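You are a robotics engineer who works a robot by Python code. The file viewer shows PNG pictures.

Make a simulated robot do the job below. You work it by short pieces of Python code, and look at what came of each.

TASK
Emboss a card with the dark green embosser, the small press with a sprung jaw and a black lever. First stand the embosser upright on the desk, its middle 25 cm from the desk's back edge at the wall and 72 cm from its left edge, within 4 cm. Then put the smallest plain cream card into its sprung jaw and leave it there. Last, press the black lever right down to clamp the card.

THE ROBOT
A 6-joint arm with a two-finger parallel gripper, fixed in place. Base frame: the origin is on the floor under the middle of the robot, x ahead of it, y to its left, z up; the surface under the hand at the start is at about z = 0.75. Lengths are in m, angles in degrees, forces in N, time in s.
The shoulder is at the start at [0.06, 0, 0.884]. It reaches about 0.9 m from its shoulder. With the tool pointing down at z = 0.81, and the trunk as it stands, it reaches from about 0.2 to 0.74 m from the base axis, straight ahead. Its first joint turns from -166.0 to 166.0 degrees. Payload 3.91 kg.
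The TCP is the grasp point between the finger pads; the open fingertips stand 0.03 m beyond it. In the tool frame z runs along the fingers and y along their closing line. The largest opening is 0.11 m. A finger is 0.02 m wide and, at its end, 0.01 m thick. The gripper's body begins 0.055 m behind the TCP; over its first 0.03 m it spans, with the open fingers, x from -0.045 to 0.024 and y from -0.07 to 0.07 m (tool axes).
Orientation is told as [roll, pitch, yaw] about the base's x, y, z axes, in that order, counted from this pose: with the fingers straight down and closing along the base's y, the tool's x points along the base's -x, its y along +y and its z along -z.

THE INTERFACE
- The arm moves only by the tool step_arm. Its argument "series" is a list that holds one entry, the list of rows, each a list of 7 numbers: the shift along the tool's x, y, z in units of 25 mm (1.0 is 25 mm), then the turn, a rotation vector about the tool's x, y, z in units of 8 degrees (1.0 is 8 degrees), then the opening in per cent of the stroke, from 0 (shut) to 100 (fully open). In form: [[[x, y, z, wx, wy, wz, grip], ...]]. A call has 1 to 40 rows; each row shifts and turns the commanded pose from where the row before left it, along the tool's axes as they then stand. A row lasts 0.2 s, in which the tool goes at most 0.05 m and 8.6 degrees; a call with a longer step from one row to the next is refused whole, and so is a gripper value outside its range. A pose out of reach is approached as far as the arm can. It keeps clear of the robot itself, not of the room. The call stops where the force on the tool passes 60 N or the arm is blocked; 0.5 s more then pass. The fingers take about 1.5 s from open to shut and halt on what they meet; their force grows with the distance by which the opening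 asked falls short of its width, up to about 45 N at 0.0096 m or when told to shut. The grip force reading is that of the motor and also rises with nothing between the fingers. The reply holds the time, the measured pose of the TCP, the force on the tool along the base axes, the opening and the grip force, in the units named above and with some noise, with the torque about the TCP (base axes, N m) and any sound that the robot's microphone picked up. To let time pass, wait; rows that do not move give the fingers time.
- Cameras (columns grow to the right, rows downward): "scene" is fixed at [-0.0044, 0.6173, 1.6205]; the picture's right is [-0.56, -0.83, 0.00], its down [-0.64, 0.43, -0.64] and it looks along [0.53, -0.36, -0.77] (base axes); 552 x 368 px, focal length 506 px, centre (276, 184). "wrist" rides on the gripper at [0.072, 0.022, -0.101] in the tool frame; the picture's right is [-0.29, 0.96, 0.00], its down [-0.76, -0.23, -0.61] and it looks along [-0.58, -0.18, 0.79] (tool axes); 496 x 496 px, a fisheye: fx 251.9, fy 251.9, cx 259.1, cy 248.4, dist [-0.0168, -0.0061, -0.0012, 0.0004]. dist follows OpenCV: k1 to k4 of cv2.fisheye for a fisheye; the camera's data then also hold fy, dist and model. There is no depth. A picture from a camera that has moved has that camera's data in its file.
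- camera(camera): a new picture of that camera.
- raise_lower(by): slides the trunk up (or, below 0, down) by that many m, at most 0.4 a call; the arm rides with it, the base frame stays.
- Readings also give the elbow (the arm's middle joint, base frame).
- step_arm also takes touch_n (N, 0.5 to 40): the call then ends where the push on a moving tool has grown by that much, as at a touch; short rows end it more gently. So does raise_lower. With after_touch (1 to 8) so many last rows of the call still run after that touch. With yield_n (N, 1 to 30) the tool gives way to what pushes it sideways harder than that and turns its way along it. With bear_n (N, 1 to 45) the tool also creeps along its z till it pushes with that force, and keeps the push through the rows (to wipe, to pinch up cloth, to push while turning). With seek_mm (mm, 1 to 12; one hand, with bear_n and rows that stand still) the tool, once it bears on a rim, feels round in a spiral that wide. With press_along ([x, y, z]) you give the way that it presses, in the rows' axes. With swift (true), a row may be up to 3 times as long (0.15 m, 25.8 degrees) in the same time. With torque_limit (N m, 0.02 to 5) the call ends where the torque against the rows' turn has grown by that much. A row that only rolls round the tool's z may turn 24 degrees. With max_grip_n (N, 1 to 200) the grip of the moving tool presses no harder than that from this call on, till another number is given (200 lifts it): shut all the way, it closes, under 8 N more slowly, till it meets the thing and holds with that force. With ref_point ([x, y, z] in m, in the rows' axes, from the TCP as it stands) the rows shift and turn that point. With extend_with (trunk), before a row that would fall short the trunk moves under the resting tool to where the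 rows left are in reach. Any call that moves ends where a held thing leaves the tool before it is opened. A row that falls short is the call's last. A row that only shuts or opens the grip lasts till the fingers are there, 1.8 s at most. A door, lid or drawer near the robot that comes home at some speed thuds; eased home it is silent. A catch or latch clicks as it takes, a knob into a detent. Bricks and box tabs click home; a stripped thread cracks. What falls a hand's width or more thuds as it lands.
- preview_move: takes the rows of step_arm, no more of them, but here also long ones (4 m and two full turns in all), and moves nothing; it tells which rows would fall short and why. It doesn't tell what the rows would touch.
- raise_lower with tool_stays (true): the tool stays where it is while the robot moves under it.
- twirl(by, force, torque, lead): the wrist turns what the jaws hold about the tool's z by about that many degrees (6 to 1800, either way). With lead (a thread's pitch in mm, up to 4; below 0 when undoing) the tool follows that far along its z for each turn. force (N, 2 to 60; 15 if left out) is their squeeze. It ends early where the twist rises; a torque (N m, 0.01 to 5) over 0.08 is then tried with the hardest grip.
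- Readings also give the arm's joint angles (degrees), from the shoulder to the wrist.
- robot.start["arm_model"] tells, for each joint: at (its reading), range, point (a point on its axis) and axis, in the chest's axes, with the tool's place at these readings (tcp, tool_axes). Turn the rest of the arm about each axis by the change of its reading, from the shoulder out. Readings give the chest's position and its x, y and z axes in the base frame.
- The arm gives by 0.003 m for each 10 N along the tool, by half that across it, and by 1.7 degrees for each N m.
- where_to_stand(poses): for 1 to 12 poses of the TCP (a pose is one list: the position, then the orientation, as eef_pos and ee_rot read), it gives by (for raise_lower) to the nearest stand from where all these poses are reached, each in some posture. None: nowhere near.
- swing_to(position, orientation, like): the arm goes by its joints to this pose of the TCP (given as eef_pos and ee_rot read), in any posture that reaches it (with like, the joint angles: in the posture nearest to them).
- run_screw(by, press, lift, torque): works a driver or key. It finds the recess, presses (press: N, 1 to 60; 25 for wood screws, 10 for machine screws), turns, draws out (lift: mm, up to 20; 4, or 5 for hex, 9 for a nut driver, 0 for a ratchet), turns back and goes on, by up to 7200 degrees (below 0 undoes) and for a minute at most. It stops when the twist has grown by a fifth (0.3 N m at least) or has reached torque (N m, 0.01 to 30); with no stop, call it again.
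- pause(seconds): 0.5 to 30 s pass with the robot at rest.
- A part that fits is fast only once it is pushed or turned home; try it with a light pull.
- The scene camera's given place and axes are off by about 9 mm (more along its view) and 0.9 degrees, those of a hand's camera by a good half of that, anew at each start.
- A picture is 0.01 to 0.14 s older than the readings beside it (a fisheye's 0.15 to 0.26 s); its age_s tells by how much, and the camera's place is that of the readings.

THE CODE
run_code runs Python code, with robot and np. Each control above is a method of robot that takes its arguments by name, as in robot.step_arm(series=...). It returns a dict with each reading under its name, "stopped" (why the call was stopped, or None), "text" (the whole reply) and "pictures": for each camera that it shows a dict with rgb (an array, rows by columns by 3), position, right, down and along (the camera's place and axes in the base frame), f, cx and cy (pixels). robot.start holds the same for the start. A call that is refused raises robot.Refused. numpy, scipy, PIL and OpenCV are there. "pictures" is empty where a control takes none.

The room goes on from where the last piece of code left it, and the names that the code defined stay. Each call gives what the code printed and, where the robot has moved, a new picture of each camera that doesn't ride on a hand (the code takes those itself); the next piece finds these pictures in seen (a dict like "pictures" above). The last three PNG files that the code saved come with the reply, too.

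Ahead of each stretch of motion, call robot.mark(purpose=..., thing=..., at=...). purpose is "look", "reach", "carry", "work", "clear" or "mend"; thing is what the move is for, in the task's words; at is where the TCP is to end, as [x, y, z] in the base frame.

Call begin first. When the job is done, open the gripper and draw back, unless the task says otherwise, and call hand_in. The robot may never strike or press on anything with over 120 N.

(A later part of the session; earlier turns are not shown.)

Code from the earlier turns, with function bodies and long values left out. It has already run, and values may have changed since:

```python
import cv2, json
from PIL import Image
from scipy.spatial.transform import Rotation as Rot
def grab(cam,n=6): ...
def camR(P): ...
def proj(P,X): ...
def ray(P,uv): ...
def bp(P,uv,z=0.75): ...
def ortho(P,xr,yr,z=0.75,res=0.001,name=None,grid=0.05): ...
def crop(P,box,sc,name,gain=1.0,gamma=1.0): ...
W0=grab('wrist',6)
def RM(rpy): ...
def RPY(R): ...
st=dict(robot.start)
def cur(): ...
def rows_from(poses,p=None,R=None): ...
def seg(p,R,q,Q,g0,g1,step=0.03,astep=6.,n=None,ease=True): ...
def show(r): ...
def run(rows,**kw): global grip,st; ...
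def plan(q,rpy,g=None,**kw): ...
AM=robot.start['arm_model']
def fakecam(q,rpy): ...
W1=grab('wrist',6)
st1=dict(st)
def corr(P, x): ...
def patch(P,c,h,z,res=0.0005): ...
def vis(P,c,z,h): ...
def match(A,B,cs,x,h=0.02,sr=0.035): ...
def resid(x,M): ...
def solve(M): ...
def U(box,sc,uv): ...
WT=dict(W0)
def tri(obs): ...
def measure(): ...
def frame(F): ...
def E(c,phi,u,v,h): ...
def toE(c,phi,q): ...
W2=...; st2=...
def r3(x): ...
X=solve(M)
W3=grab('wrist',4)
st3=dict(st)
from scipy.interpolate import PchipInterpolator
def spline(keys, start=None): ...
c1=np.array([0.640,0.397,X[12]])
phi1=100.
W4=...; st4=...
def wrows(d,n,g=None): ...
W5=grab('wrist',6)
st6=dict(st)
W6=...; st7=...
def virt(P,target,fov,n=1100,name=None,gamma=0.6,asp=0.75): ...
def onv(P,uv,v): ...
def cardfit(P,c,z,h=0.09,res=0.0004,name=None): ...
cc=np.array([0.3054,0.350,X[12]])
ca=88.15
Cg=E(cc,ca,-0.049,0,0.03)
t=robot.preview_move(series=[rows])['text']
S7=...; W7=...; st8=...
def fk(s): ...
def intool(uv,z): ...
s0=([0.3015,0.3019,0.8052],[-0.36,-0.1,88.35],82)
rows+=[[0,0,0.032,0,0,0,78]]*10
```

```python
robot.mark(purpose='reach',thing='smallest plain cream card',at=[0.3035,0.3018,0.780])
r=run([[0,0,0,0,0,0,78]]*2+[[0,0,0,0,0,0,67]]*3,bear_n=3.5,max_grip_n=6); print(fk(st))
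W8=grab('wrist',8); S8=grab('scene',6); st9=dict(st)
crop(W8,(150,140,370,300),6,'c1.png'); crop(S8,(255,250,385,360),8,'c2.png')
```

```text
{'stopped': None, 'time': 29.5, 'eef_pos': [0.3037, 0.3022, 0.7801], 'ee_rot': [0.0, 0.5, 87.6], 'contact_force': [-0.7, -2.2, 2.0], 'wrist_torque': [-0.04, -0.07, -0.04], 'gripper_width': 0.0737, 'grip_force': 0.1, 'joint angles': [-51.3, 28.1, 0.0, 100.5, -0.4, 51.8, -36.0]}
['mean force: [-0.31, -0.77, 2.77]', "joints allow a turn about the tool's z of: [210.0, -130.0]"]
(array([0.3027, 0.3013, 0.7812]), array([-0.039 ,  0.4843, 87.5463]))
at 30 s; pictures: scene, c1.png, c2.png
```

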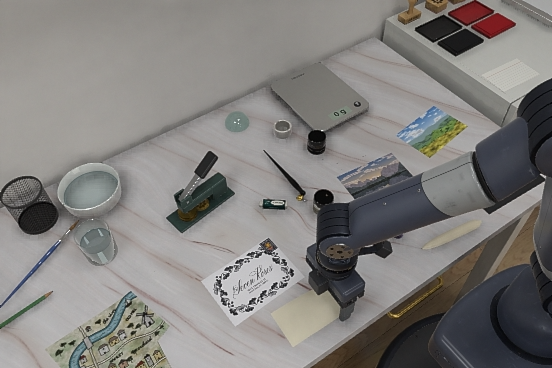

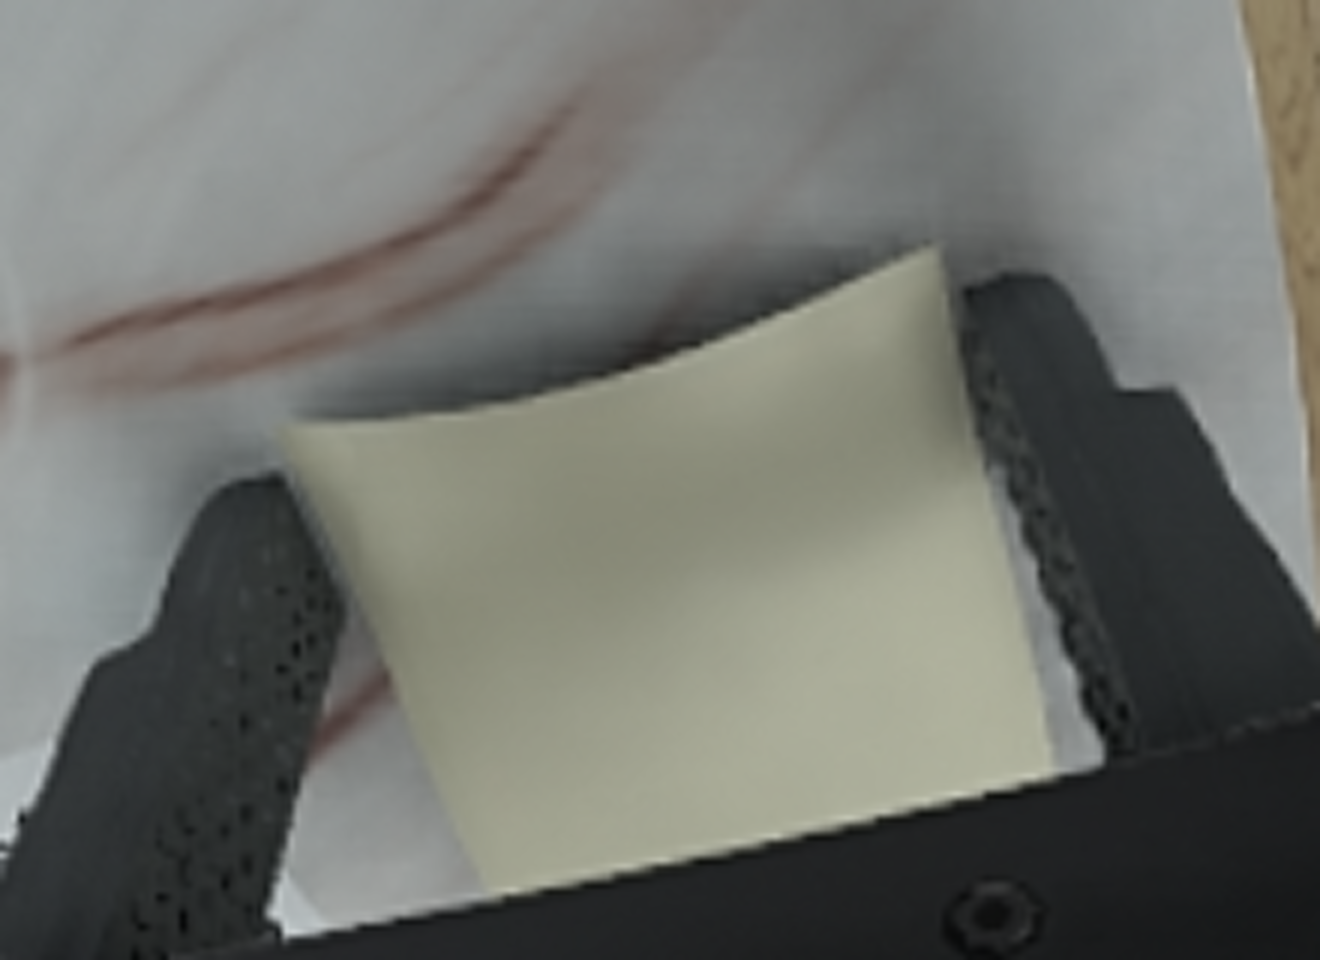

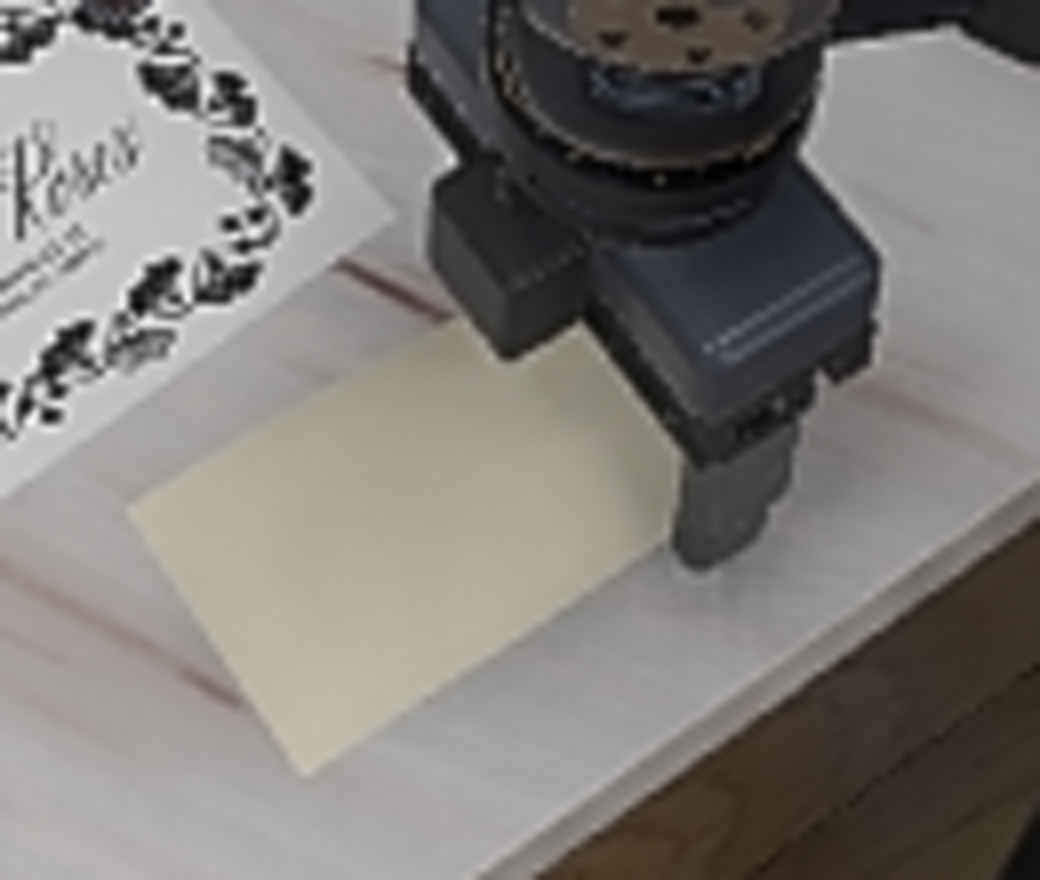

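```python
CT=corr(WT,X)
def onx(uv,x):
    d=ray(CT,uv); return CT['position']+d*(x-CT['position'][0])/d[0]
b=(150,140)
for uv in [(279,421),(940,241),(487,893),(1054,770),(360,600),(985,460)]: print(intool(U(b,6,uv),0.0295))
for uv in [(283,470),(348,598),(960,288),(992,462)]: print('tip',intool(U(b,6,uv),0.03))
for uv in [(400,417),(500,402),(620,372),(750,322),(850,278)]: print('arch',onx(U(b,6,uv),0.015))
CS=corr(S8,X)
for uv in [(125,509),(305,779),(212,640)]: print(toE(cc,ca,bp(CS,U((255,250),8,uv),0.750)))
a=ortho(corr(S7,X),(0.25,0.36),(0.30,0.43),z=0.75,res=0.0002,grid=0.01); b_=ortho(CS,(0.25,0.36),(0.30,0.43),z=0.75,res=0.0002,grid=0.01)
Image.fromarray(np.hstack([a,b_])).save('o.png')
```

```text
[ 0.0157 -0.0349  0.0295]
[0.0157 0.0364 0.0295]
[-0.0575 -0.0381  0.0295]
[-0.0574  0.0379  0.0295]
[-0.0085 -0.0354  0.0295]
[-0.0104  0.0363  0.0295]
tip [ 0.0098 -0.0371  0.03  ]
tip [-0.0082 -0.0369  0.03  ]
tip [0.0099 0.0374 0.03  ]
tip [-0.0112  0.037   0.03  ]
arch [ 0.015  -0.02    0.0231]
arch [ 0.015  -0.009   0.0201]
arch [0.015  0.0032 0.0195]
arch [0.015  0.0162 0.0231]
arch [0.015  0.0267 0.0275]
[ 0.0632 -0.0376  0.001 ]
[0.0634 0.0388 0.001 ]
[0.0634 0.0003 0.001 ]
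at 30 s; pictures: o.png
```

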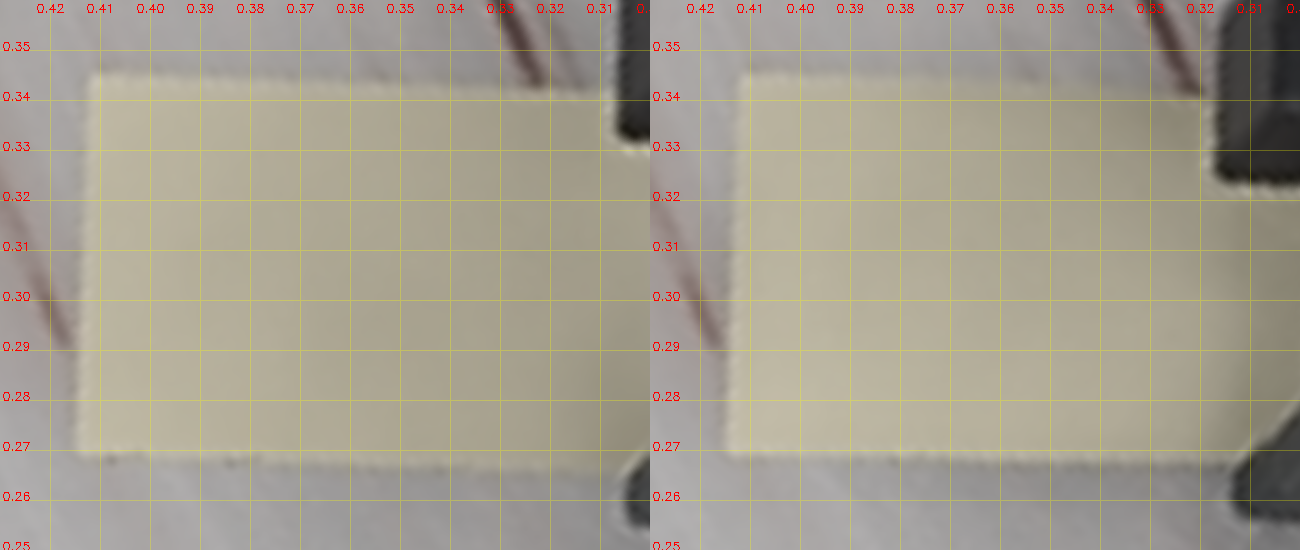

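```python
robot.mark(purpose='carry',thing='smallest plain cream card',at=[float(v) for v in E(c1,phi1,0.036,0.05,0.038)])
r=run([[0,0,-d/25,0,0,0,67] for d in (1,2,3,4,4,4,2)]); print(fk(st))
W9=grab('wrist',8); S9=grab('scene',8); st10=dict(st)
crop(W9,(150,140,370,300),6,'c1.png'); crop(S9,(255,250,385,360),8,'c2.png')
```

```text
{'stopped': None, 'time': 32.0, 'eef_pos': [0.3038, 0.3018, 0.7982], 'ee_rot': [0.0, 0.5, 87.6], 'contact_force': [0.0, 0.0, 0.3], 'wrist_torque': [-0.01, 0.01, 0.01], 'gripper_width': 0.0738, 'grip_force': 0.1, 'joint angles': [-51.1, 26.0, 0.0, 99.5, -0.3, 54.8, -36.3]}
["joints allow a turn about the tool's z of: [210.0, -130.0]"]
(array([0.3037, 0.3008, 0.8   ]), array([-0.0406,  0.363 , 87.5717]))
at 32 s; pictures: scene, c1.png, c2.png
```

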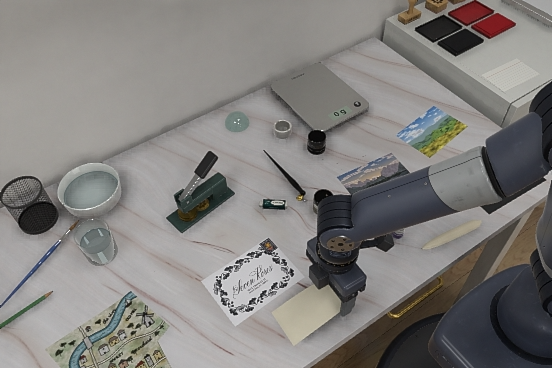

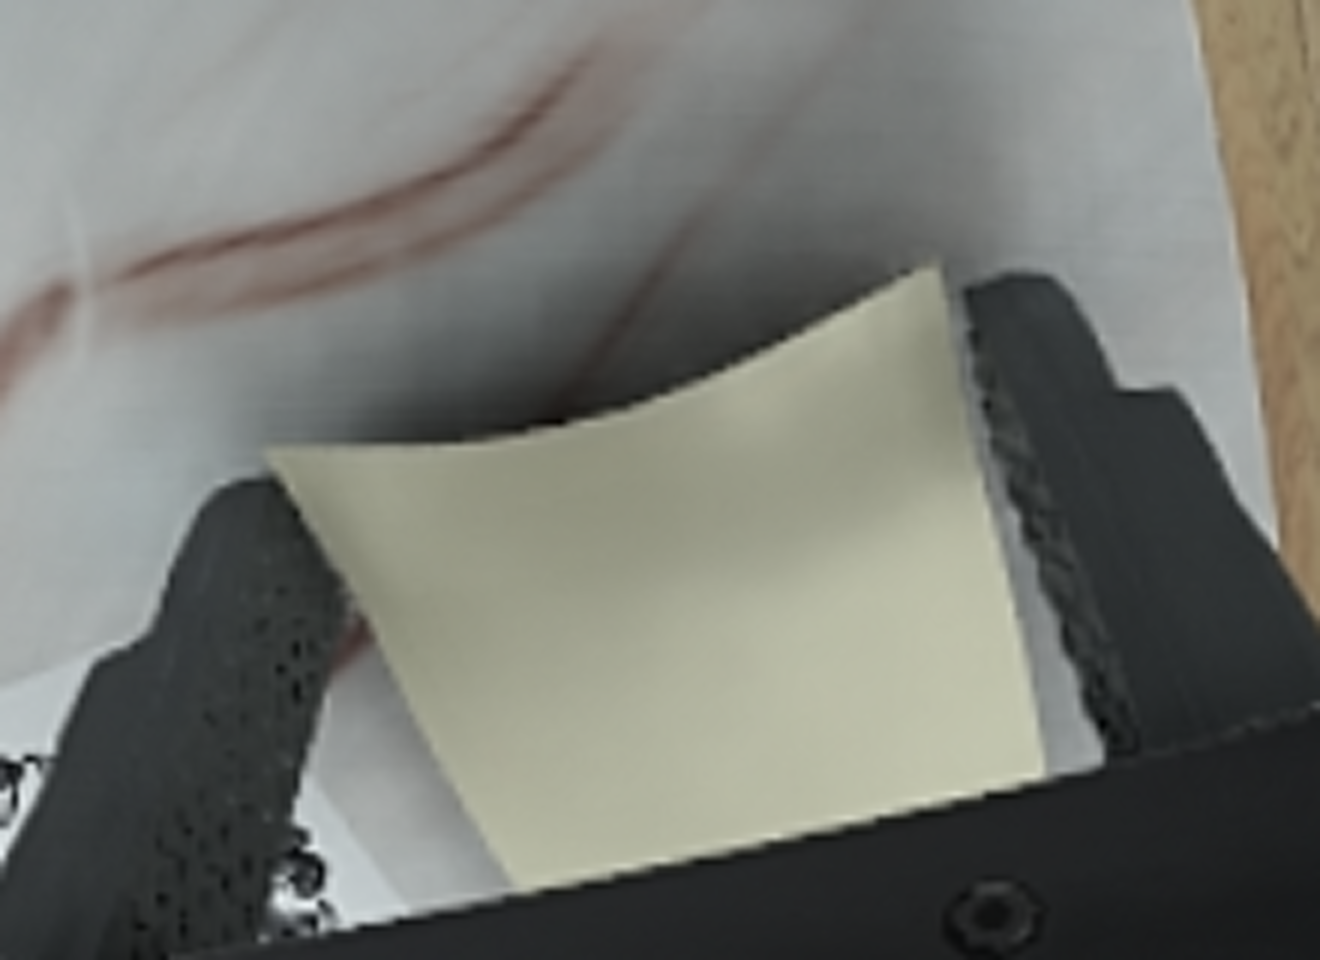

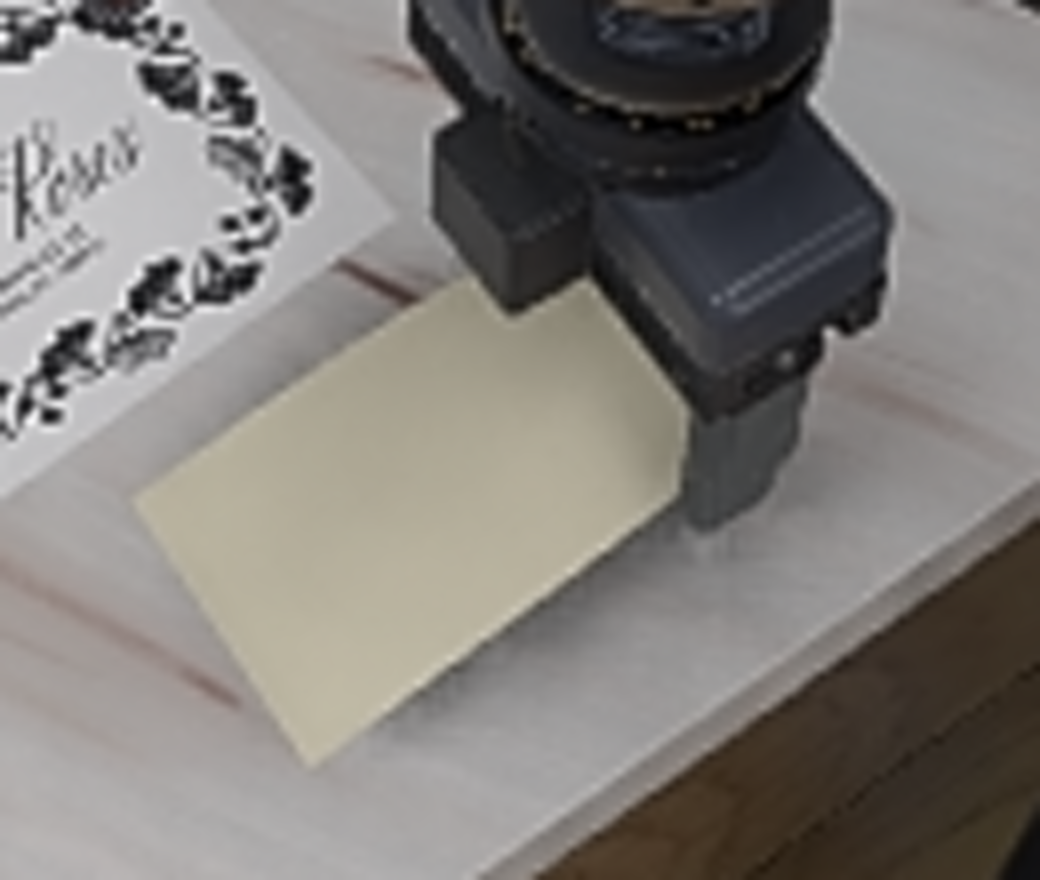

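```python
from scipy.ndimage import map_coordinates
def edge(P,pts,n=80,hw=3.0,chan=None):
    pts=np.array(pts,float); t=np.r_[0,np.cumsum(np.linalg.norm(np.diff(pts,axis=0),axis=1))]; f=PchipInterpolator(t,pts)
    im=P['rgb']; g=(im[...,0]+im[...,1])/2-im[...,2] if chan is None else im[...,0]
    out=[]
    for s in np.linspace(1.5,t[-1]-1.5,n):
        c=f(s); d=f(s,1); d/=np.linalg.norm(d); nn=np.array([-d[1],d[0]]); a=np.linspace(-hw,hw,61)
        v=np.mean([map_coordinates(g,[c[1]+a*nn[1]+k*d[1],c[0]+a*nn[0]+k*d[0]],order=1) for k in(-1,0,1)],0)
        gr=np.abs(np.gradient(v))**2; out.append(c+nn*(gr*a).sum()/gr.sum())
    return np.array(out)
b=(150,140)
for uv in [(262,449),(938,262),(600,415)]: print(onx(U(b,6,uv),0.0150))
CS=corr(S9,X)
for uv in [(131,498),(312,769)]: print([toE(cc,ca,bp(CS,U((255,250),8,uv),z)) for z in (0.75,0.753)])
e1=edge(W8,[U(b,6,u) for u in [(279,421),(400,417),(500,402),(620,372),(750,322),(850,278),(940,241)]],chan=0)
e2=edge(W9,[U(b,6,u) for u in [(262,449),(440,443),(600,415),(750,357),(938,262)]],chan=0)
e3=edge(W8,[U(b,6,u) for u in [(279,421),(360,600),(487,893)]]); e4=edge(W8,[U(b,6,u) for u in [(940,241),(985,460),(1054,770)]])
cv=np.full((1000,1400,3),255,np.uint8)
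for e,col in((e1,(255,0,0)),(e2,(0,0,255))):
    for q in e:
        t=onx(q,0.015); cv2.circle(cv,(int(700+t[1]*17000),int(480+(t[2]-0.03)*25000)),3,col,-1)
for e,col in((e3,(255,0,0)),(e4,(0,0,255))):
    for q in e:
        t=intool(q,0.0295); cv2.circle(cv,(int(300-t[0]*17000),int(950-(abs(t[1])-0.034)*80000)),3,col,-1)
for x in np.arange(-0.06,0.02,0.01): cv2.line(cv,(int(300-x*17000),560),(int(300-x*17000),1000),(200,200,200)); cv2.putText(cv,'%.2f'%x,(int(300-x*17000),990),0,0.5,(0,0,0))
Image.fromarray(cv).save('p.png')
a=np.hstack([crop(W8,(185,200,225,260),14,None,gamma=.7),crop(W8,(290,170,330,230),14,None,gamma=.7)]); b2=np.hstack([crop(W9,(185,200,225,260),14,None,gamma=.7),crop(W9,(290,170,330,230),14,None,gamma=.7)])
Image.fromarray(np.hstack([a,b2])).save('c1.png')
```

```text
[ 0.015  -0.0362  0.0254]
[0.015  0.0355 0.0262]
[0.015  0.0015 0.0117]
[array([ 0.0606, -0.0391,  0.001 ]), array([ 0.0612, -0.0379,  0.004 ])]
[array([0.0608, 0.0377, 0.001 ]), array([0.0615, 0.0387, 0.004 ])]
at 32 s; pictures: p.png
```

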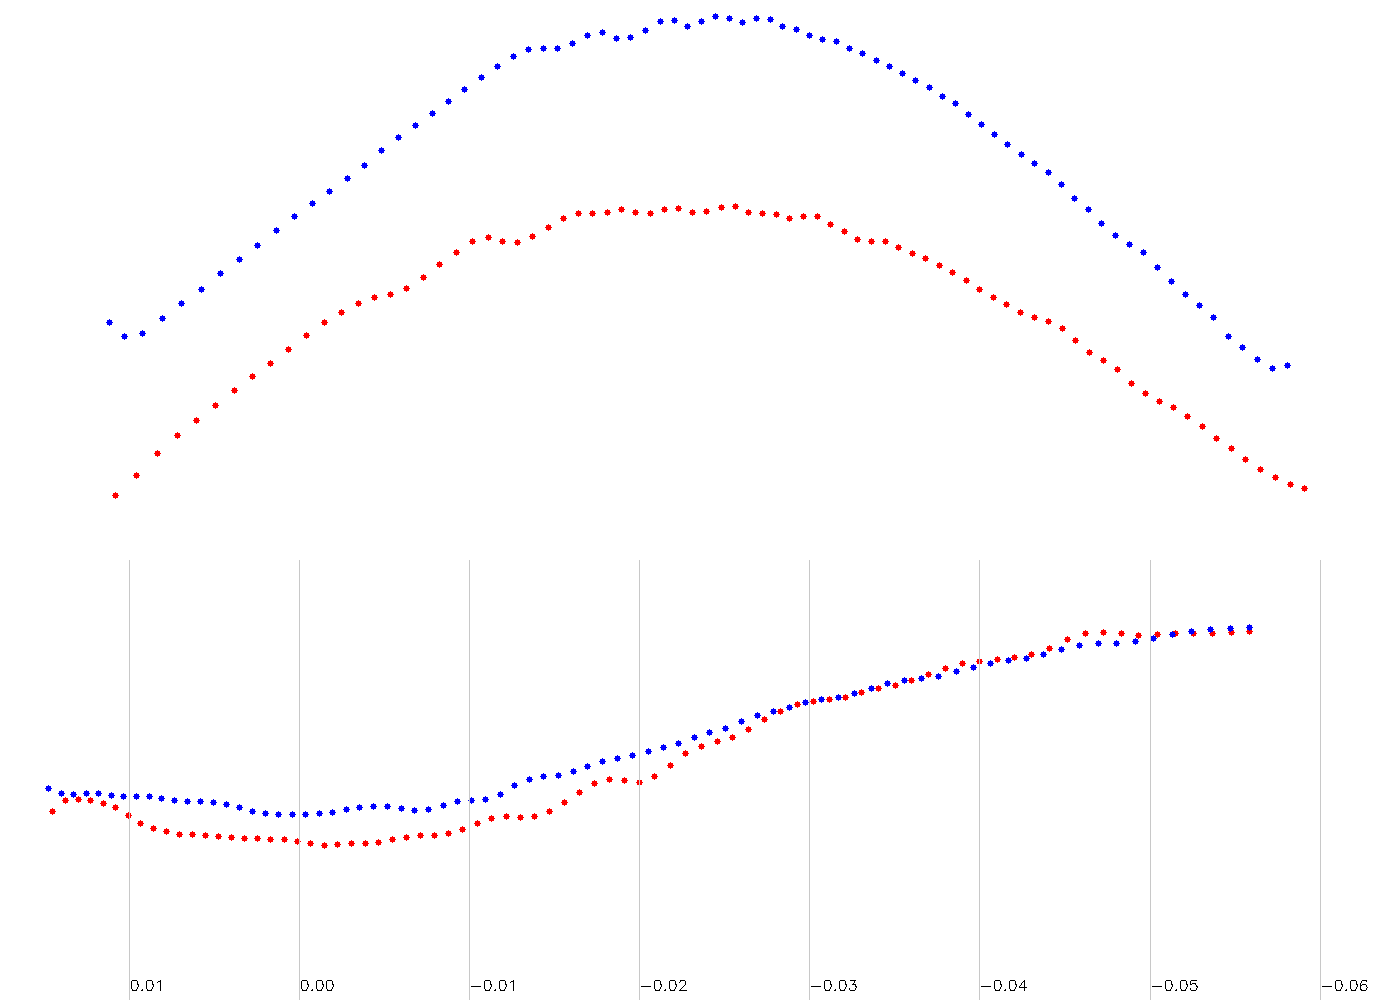

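```python
for z in (0.034,0.037,0.04): print([intool(U(b,6,uv),z) for uv in [(512,888),(1046,772)]])
rows=spline([(7,[0.3038,0.3030,0.8130],[0,-7,87.6],67)])
r=run(rows); print(fk(st))
W10=grab('wrist',8); S10=grab('scene',8); st11=dict(st)
crop(W10,(150,140,370,300),6,'c1.png'); crop(S10,(255,250,385,360),8,'c2.png')
```

```text
[array([-0.0618, -0.0365,  0.034 ]), array([-0.0617,  0.0372,  0.034 ])]
[array([-0.0647, -0.0377,  0.037 ]), array([-0.0646,  0.0375,  0.037 ])]
[array([-0.0675, -0.039 ,  0.04  ]), array([-0.0675,  0.0378,  0.04  ])]
rows 7 max step 0.003160191060311931 1.5962099125364428
{'stopped': None, 'time': 33.7, 'eef_pos': [0.3058, 0.3026, 0.8125], 'ee_rot': [0.2, -7.4, 87.5], 'contact_force': [-0.1, 0.3, 0.8], 'wrist_torque': [0.0, -0.02, 0.02], 'gripper_width': 0.0738, 'grip_force': 0.3, 'joint angles': [-48.4, 22.0, 0.0, 102.5, 6.3, 49.8, -42.9]}
["joints allow a turn about the tool's z of: [210.0, -130.0]"]
(array([0.3052, 0.3022, 0.8147]), array([ 0.0255, -7.6075, 87.4689]))
at 34 s; pictures: scene, c1.png, c2.png
```

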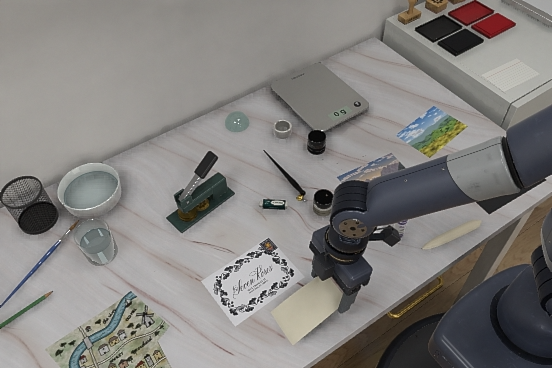

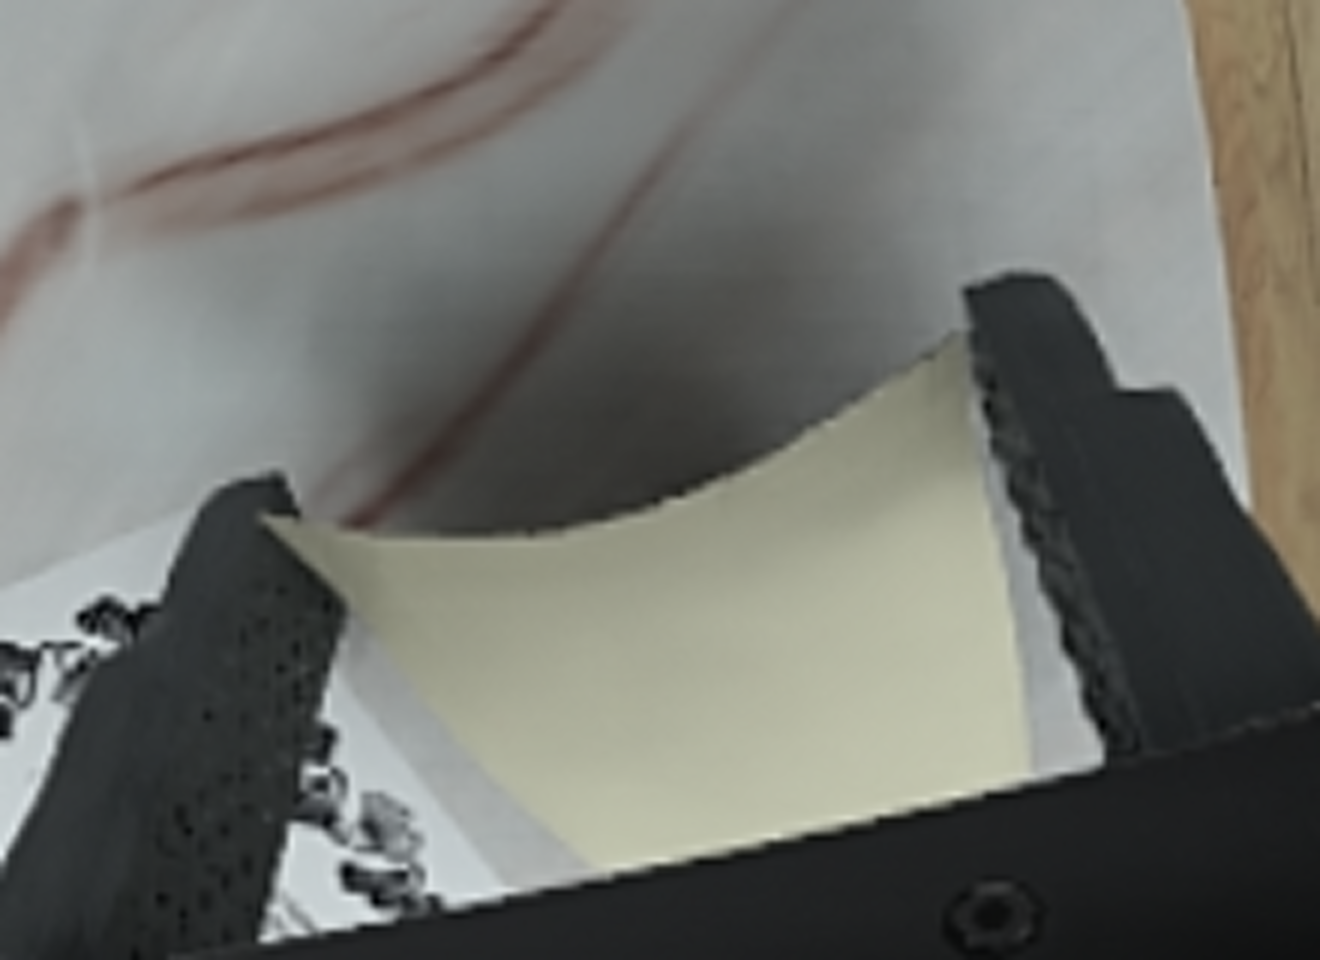

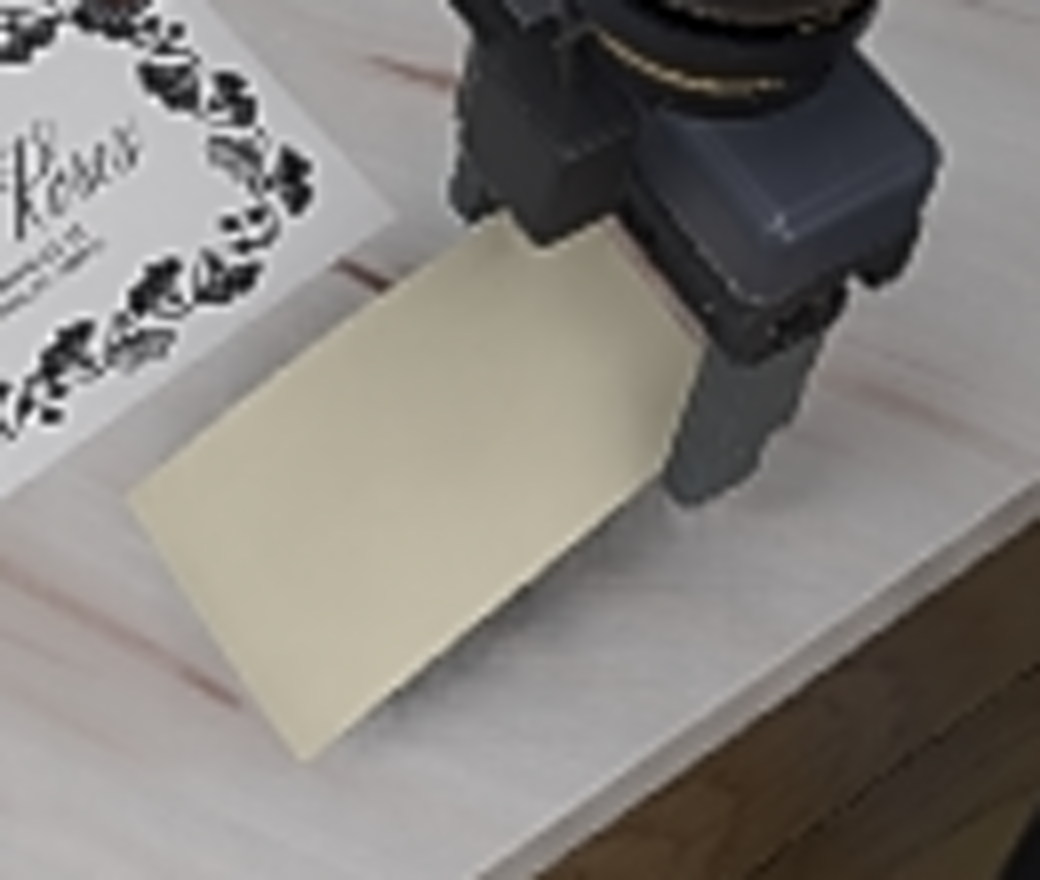

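```python
EL={};ER={};EB={}
EL[8]=e3;ER[8]=e4
EL[9]=edge(W9,[U(b,6,u) for u in [(262,449),(345,585),(420,730),(512,888)]]); ER[9]=edge(W9,[U(b,6,u) for u in [(938,262),(985,490),(1046,772)]])
EL[10]=edge(W10,[U(b,6,u) for u in [(255,513),(345,600),(470,755),(598,870)]]); ER[10]=edge(W10,[U(b,6,u) for u in [(962,326),(992,520),(1020,690),(1031,775)]])
EB[10]=edge(W10,[U(b,6,u) for u in [(255,513),(400,540),(560,536),(700,490),(830,418),(962,326)]])
im=crop(W10,(180,170,340,300),9,None)
for k,col in((8,(255,0,0)),(9,(0,255,0)),(10,(0,0,255))):
    for e in (EL[k],ER[k]): cv2.polylines(im,[((e-[180,170]+.5)*9).astype(np.int32)],False,col,1)
for x in np.arange(-0.03,0.021,0.005):
    for y in(-.0356,.0358):
        q=(proj(CT,[x,y,0.0292])-[180,170]+.5)*9; cv2.circle(im,tuple(q.astype(int)),3,(255,255,0),-1); cv2.putText(im,'%d'%round(x*1000),(int(q[0])+6,int(q[1])),0,.45,(255,255,0))
Image.fromarray(im).save('c1.png')
def mirror(ul,ers,y0=0.0002):
    o1=CT['position'].copy(); d1=ray(CT,ul); o2=o1*[1,-1,1]+[0,2*y0,0]; best=None
    for ur in ers:
        d2=ray(CT,ur)*[1,-1,1]; N1=np.eye(3)-np.outer(d1,d1);N2=np.eye(3)-np.outer(d2,d2)
        q=np.linalg.solve(N1+N2,N1@o1+N2@o2); e=np.linalg.norm(N1@(q-o1))
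        if best is None or e<best[1]: best=(q,e)
    return best
for k in (8,9,10):
    dense=np.array([np.interp(np.linspace(0,79,600),np.arange(80),ER[k][:,i]) for i in(0,1)]).T
    print(k); print(np.round(np.array([mirror(u,dense)[0] for u in EL[k][1::6]]).T*1000,1))
CS=corr(S10,X)
for uv in [(123,493),(304,764)]: print([toE(cc,ca,bp(CS,U((255,250),8,uv),z)) for z in (0.75,0.753)])
g=W10['rgb'][185:295,185:330].mean(2); g=cv2.resize(g,None,fx=9,fy=9,interpolation=cv2.INTER_CUBIC); Image.fromarray(cv2.applyColorMap((np.clip((g-110)*3,0,255)).astype(np.uint8),cv2.COLORMAP_TURBO)).save('c2.png')
```

```text
8
[[ 14.2   9.4   4.8   0.3  -4.7  -9.5 -14.8 -19.9 -25.  -30.3 -36.  -42.  -48.1 -54.9]
 [-35.5 -35.5 -35.4 -35.3 -35.4 -35.4 -35.8 -36.  -36.4 -36.7 -36.9 -37.1 -37.3 -37.5]
 [ 28.6  29.3  29.6  29.3  29.7  29.4  29.6  29.4  28.8  28.4  28.2  28.3  28.2  28.5]]
9
[[ 14.8  10.3   5.3   0.5  -4.6 -10.  -15.8 -21.2 -27.  -33.  -39.8 -46.3 -53.7 -62.1]
 [-34.7 -34.6 -34.6 -34.6 -34.6 -34.9 -35.3 -35.6 -35.9 -36.2 -36.5 -36.5 -36.7 -37.1]
 [ 22.   22.7  24.3  25.3  26.3  27.3  28.6  29.   29.7  30.4  31.9  32.7  34.   36.2]]
10
[[ 11.    6.7   1.3  -4.6 -11.  -17.3 -24.5 -31.9 -39.7 -48.4 -58.7 -69.3 -82.  -95.6]
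 [-35.2 -34.7 -34.6 -34.7 -35.  -35.4 -35.9 -36.2 -36.5 -36.7 -37.1 -37.1 -37.4 -37.5]
 [ 16.6  17.6  20.7  24.   27.5  30.   33.6  36.8  40.2  44.6  50.4  56.1  63.6  71.5]]
[array([ 0.0615, -0.0412,  0.001 ]), array([ 0.0621, -0.04  ,  0.004 ])]
[array([0.0617, 0.0358, 0.001 ]), array([0.0623, 0.0368, 0.004 ])]
at 34 s; pictures: c1.png, c2.png
```

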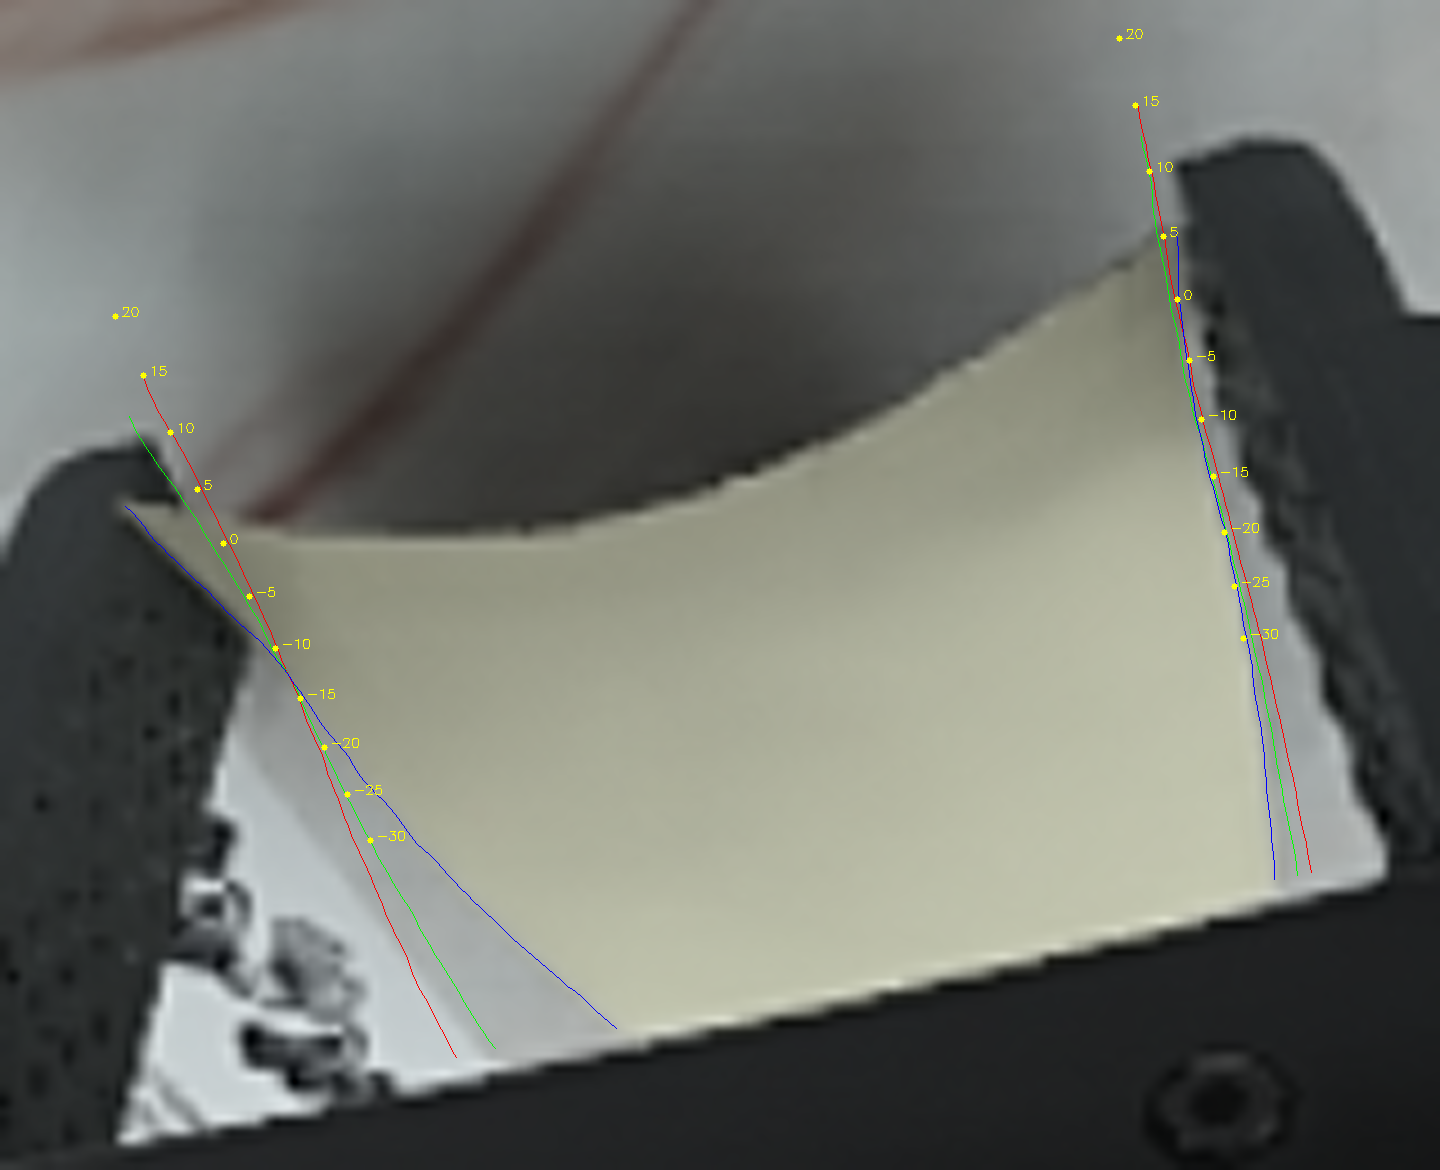

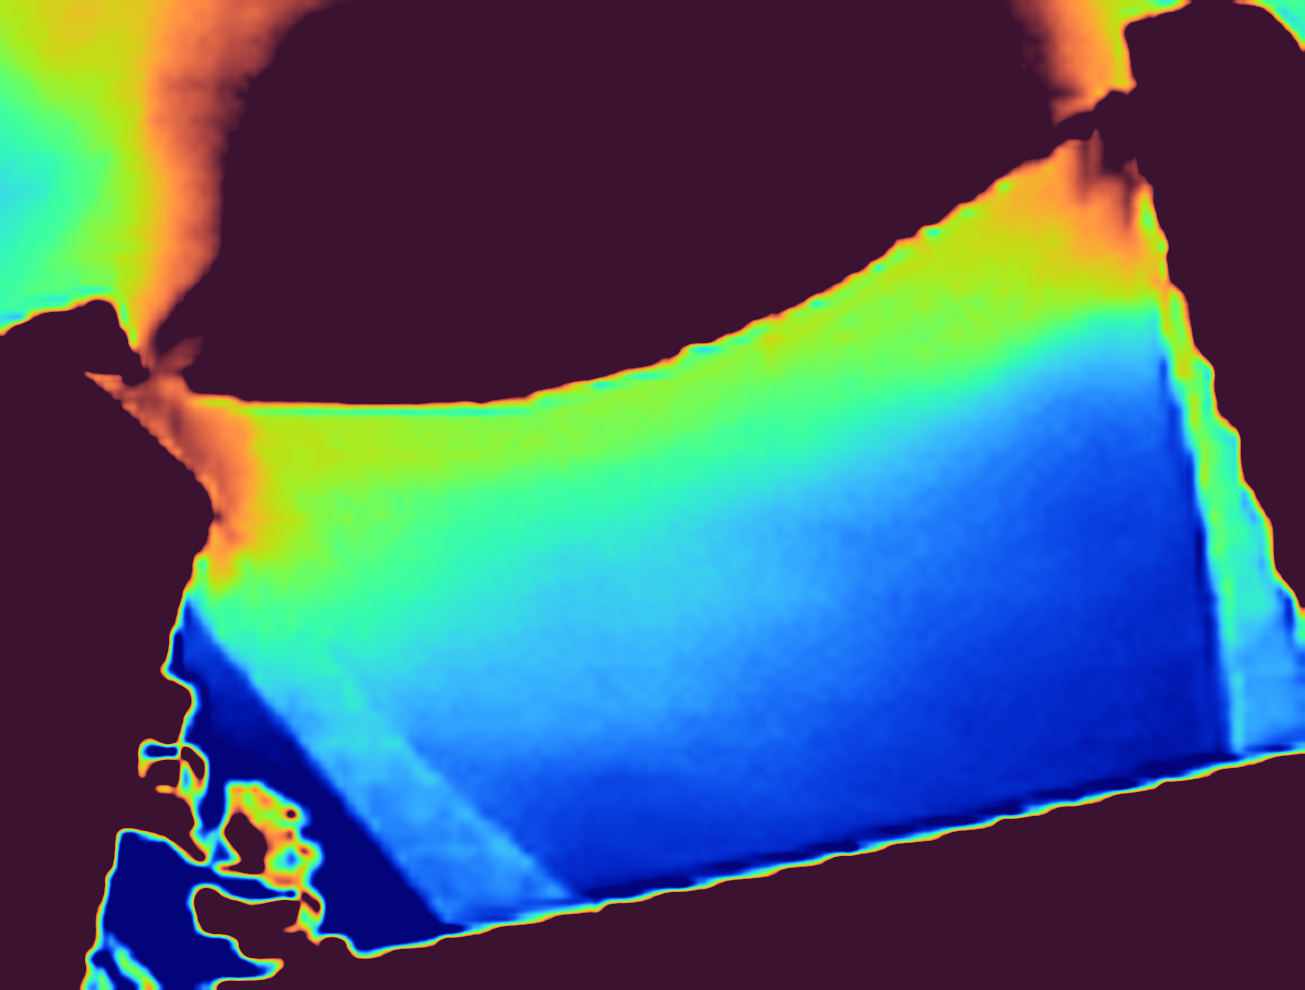

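```python
robot.mark(purpose='mend',thing='smallest plain cream card',at=[0.3058,0.329,0.780])
rows=spline([(8,[0.3048,0.3035,0.7822],[0,0,87.5],67)],start=([0.3055,0.3026,0.8128],[0.12,-7.5,87.5],67))
rows+=[[0,0,0,0,0,0,78]]+[[-d/25,0,0,0,0,0,78] for d in (5,8,8,5)]
r=run(rows); print(fk(st))
W11=grab('wrist',8); S11=grab('scene',8); st12=dict(st)
crop(W11,(150,100,370,300),6,'c1.png'); crop(S11,(255,250,385,360),8,'c2.png')
```

```text
rows 8 max step 0.005621867264577524 1.3771293552396153
{'stopped': None, 'time': 36.8, 'eef_pos': [0.3058, 0.3284, 0.7823], 'ee_rot': [0.2, 0.1, 87.6], 'contact_force': [-0.3, -0.2, -0.2], 'wrist_torque': [-0.01, 0.0, 0.03], 'gripper_width': 0.0856, 'grip_force': 0.1, 'joint angles': [-53.2, 30.5, 0.0, 96.1, 0.1, 53.7, -34.4]}
["joints allow a turn about the tool's z of: [200.0, -130.0]"]
(array([0.3047, 0.3279, 0.7836]), array([ 0.2142,  0.1787, 87.5392]))
at 37 s; pictures: scene, c1.png, c2.png
```

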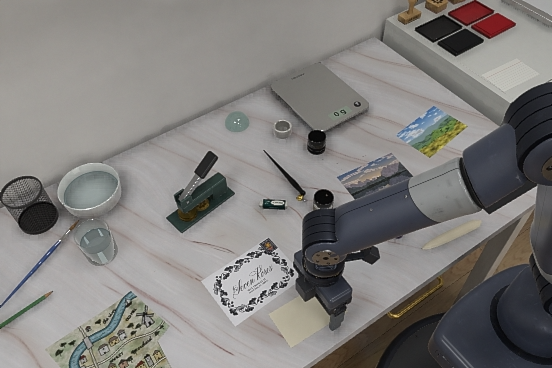

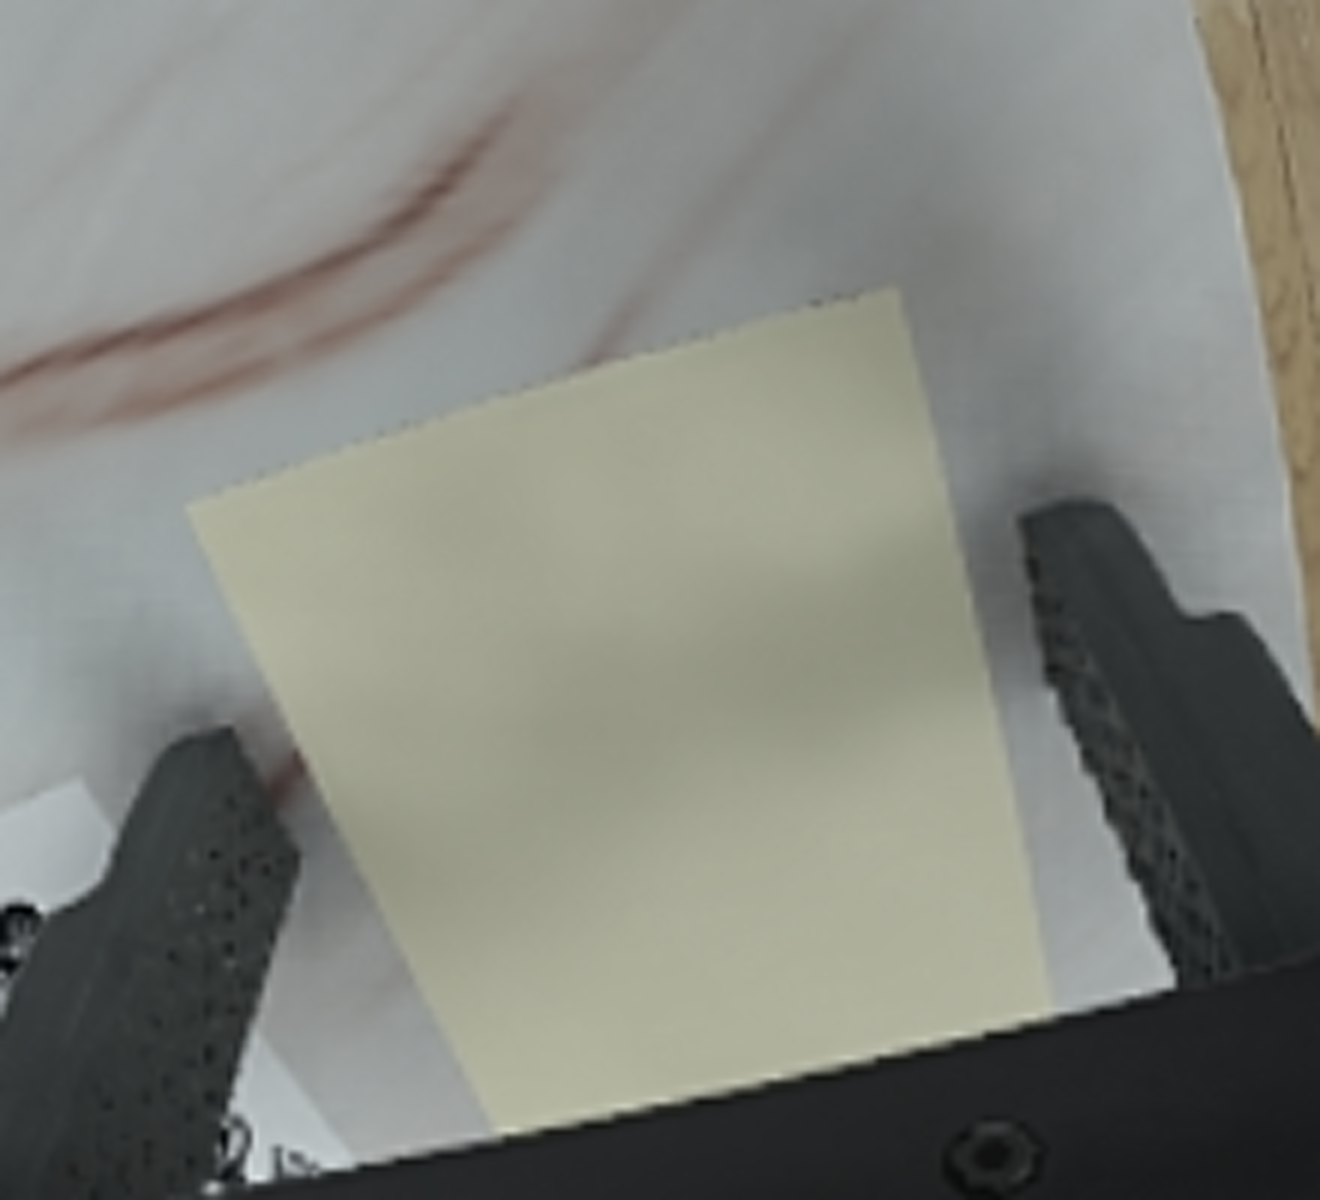

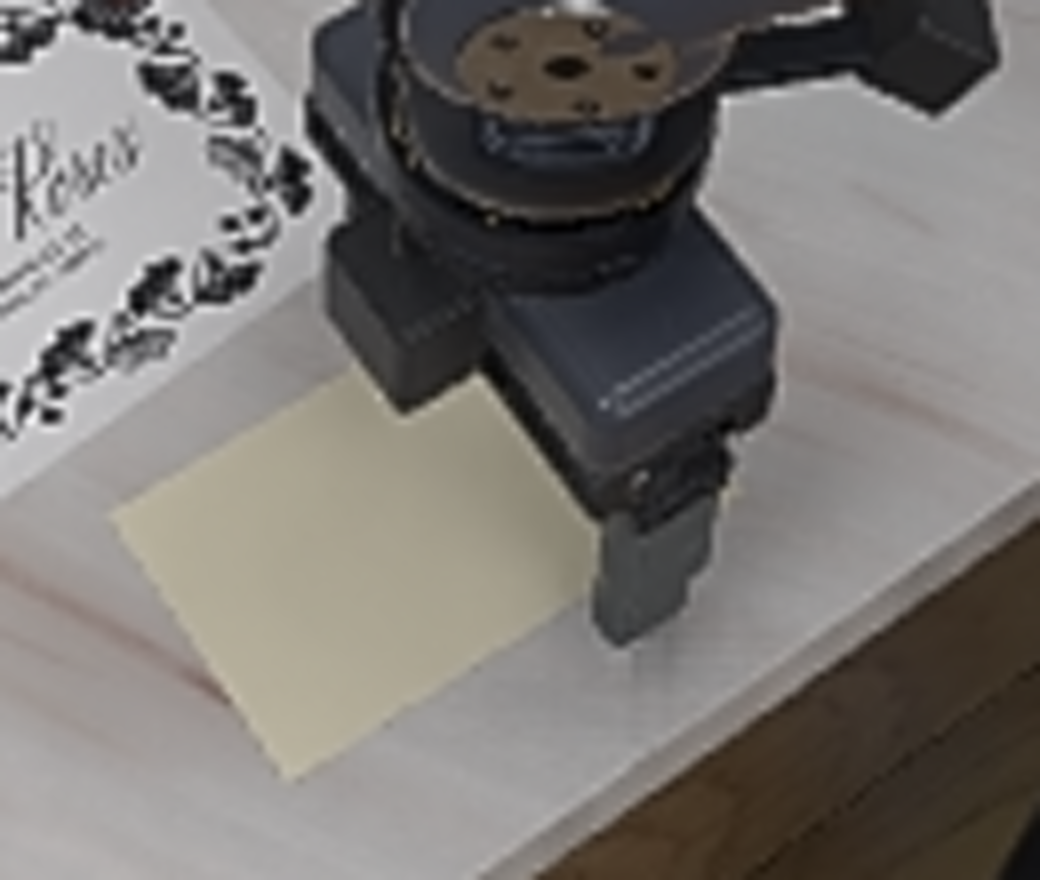

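```python
for uv in [(186,507),(900,285)]: print(intool(U((150,100),6,uv),0.0317))
rows=rows_from([([0.3059,0.3299,0.7813],RM([0,0.1,87.6]),78)])+[[0,0,0.028,0,0,0,78]]*5
r=run(rows,touch_n=2.0)
r=run([[0,0,0,0,0,0,78]]*2+[[0,0,0,0,0,0,67]]*3,bear_n=3.5,max_grip_n=6); print(fk(st))
W12=grab('wrist',8); S12=grab('scene',8); st13=dict(st)
crop(W12,(150,100,370,300),6,'c1.png'); crop(S12,(255,250,385,360),8,'c2.png')
```

```text
[ 0.0348 -0.0381  0.0317]
[0.0359 0.0372 0.0317]
{'stopped': "stopped in row 4: the force on the tool changed by as much as was asked; the commanded pose now lies on the row's line, as far along as the tool got", 'time': 38.1, 'eef_pos': [0.3048, 0.3328, 0.78], 'ee_rot': [-0.1, 0.2, 87.5], 'contact_force': [-0.1, -0.4, 0.4], 'wrist_torque': [0.01, 0.03, -0.03], 'gripper_width': 0.0855, 'grip_force': 0.2, 'joint angles': [-53.5, 30.8, 0.0, 96.1, -0.3, 53.1, -33.8]}
["joints allow a turn about the tool's z of: [200.0, -130.0]", "stopped in row 4: the force on the tool changed by as much as was asked; the commanded pose now lies on the row's line, as far along as the tool got"]
{'stopped': None, 'time': 40.1, 'eef_pos': [0.3044, 0.3327, 0.7798], 'ee_rot': [0.0, 0.1, 87.6], 'contact_force': [-0.7, 1.5, 1.4], 'wrist_torque': [0.07, 0.0, 0.0], 'gripper_width': 0.0734, 'grip_force': 0.0, 'joint angles': [-53.5, 30.8, 0.0, 96.2, 0.0, 53.1, -34.1]}
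['mean force: [0.13, -0.09, 3.45]', "joints allow a turn about the tool's z of: [200.0, -130.0]"]
(array([0.3038, 0.3297, 0.7809]), array([ 0.0344,  0.0594, 87.5983]))
at 40 s; pictures: scene, c1.png, c2.png
```

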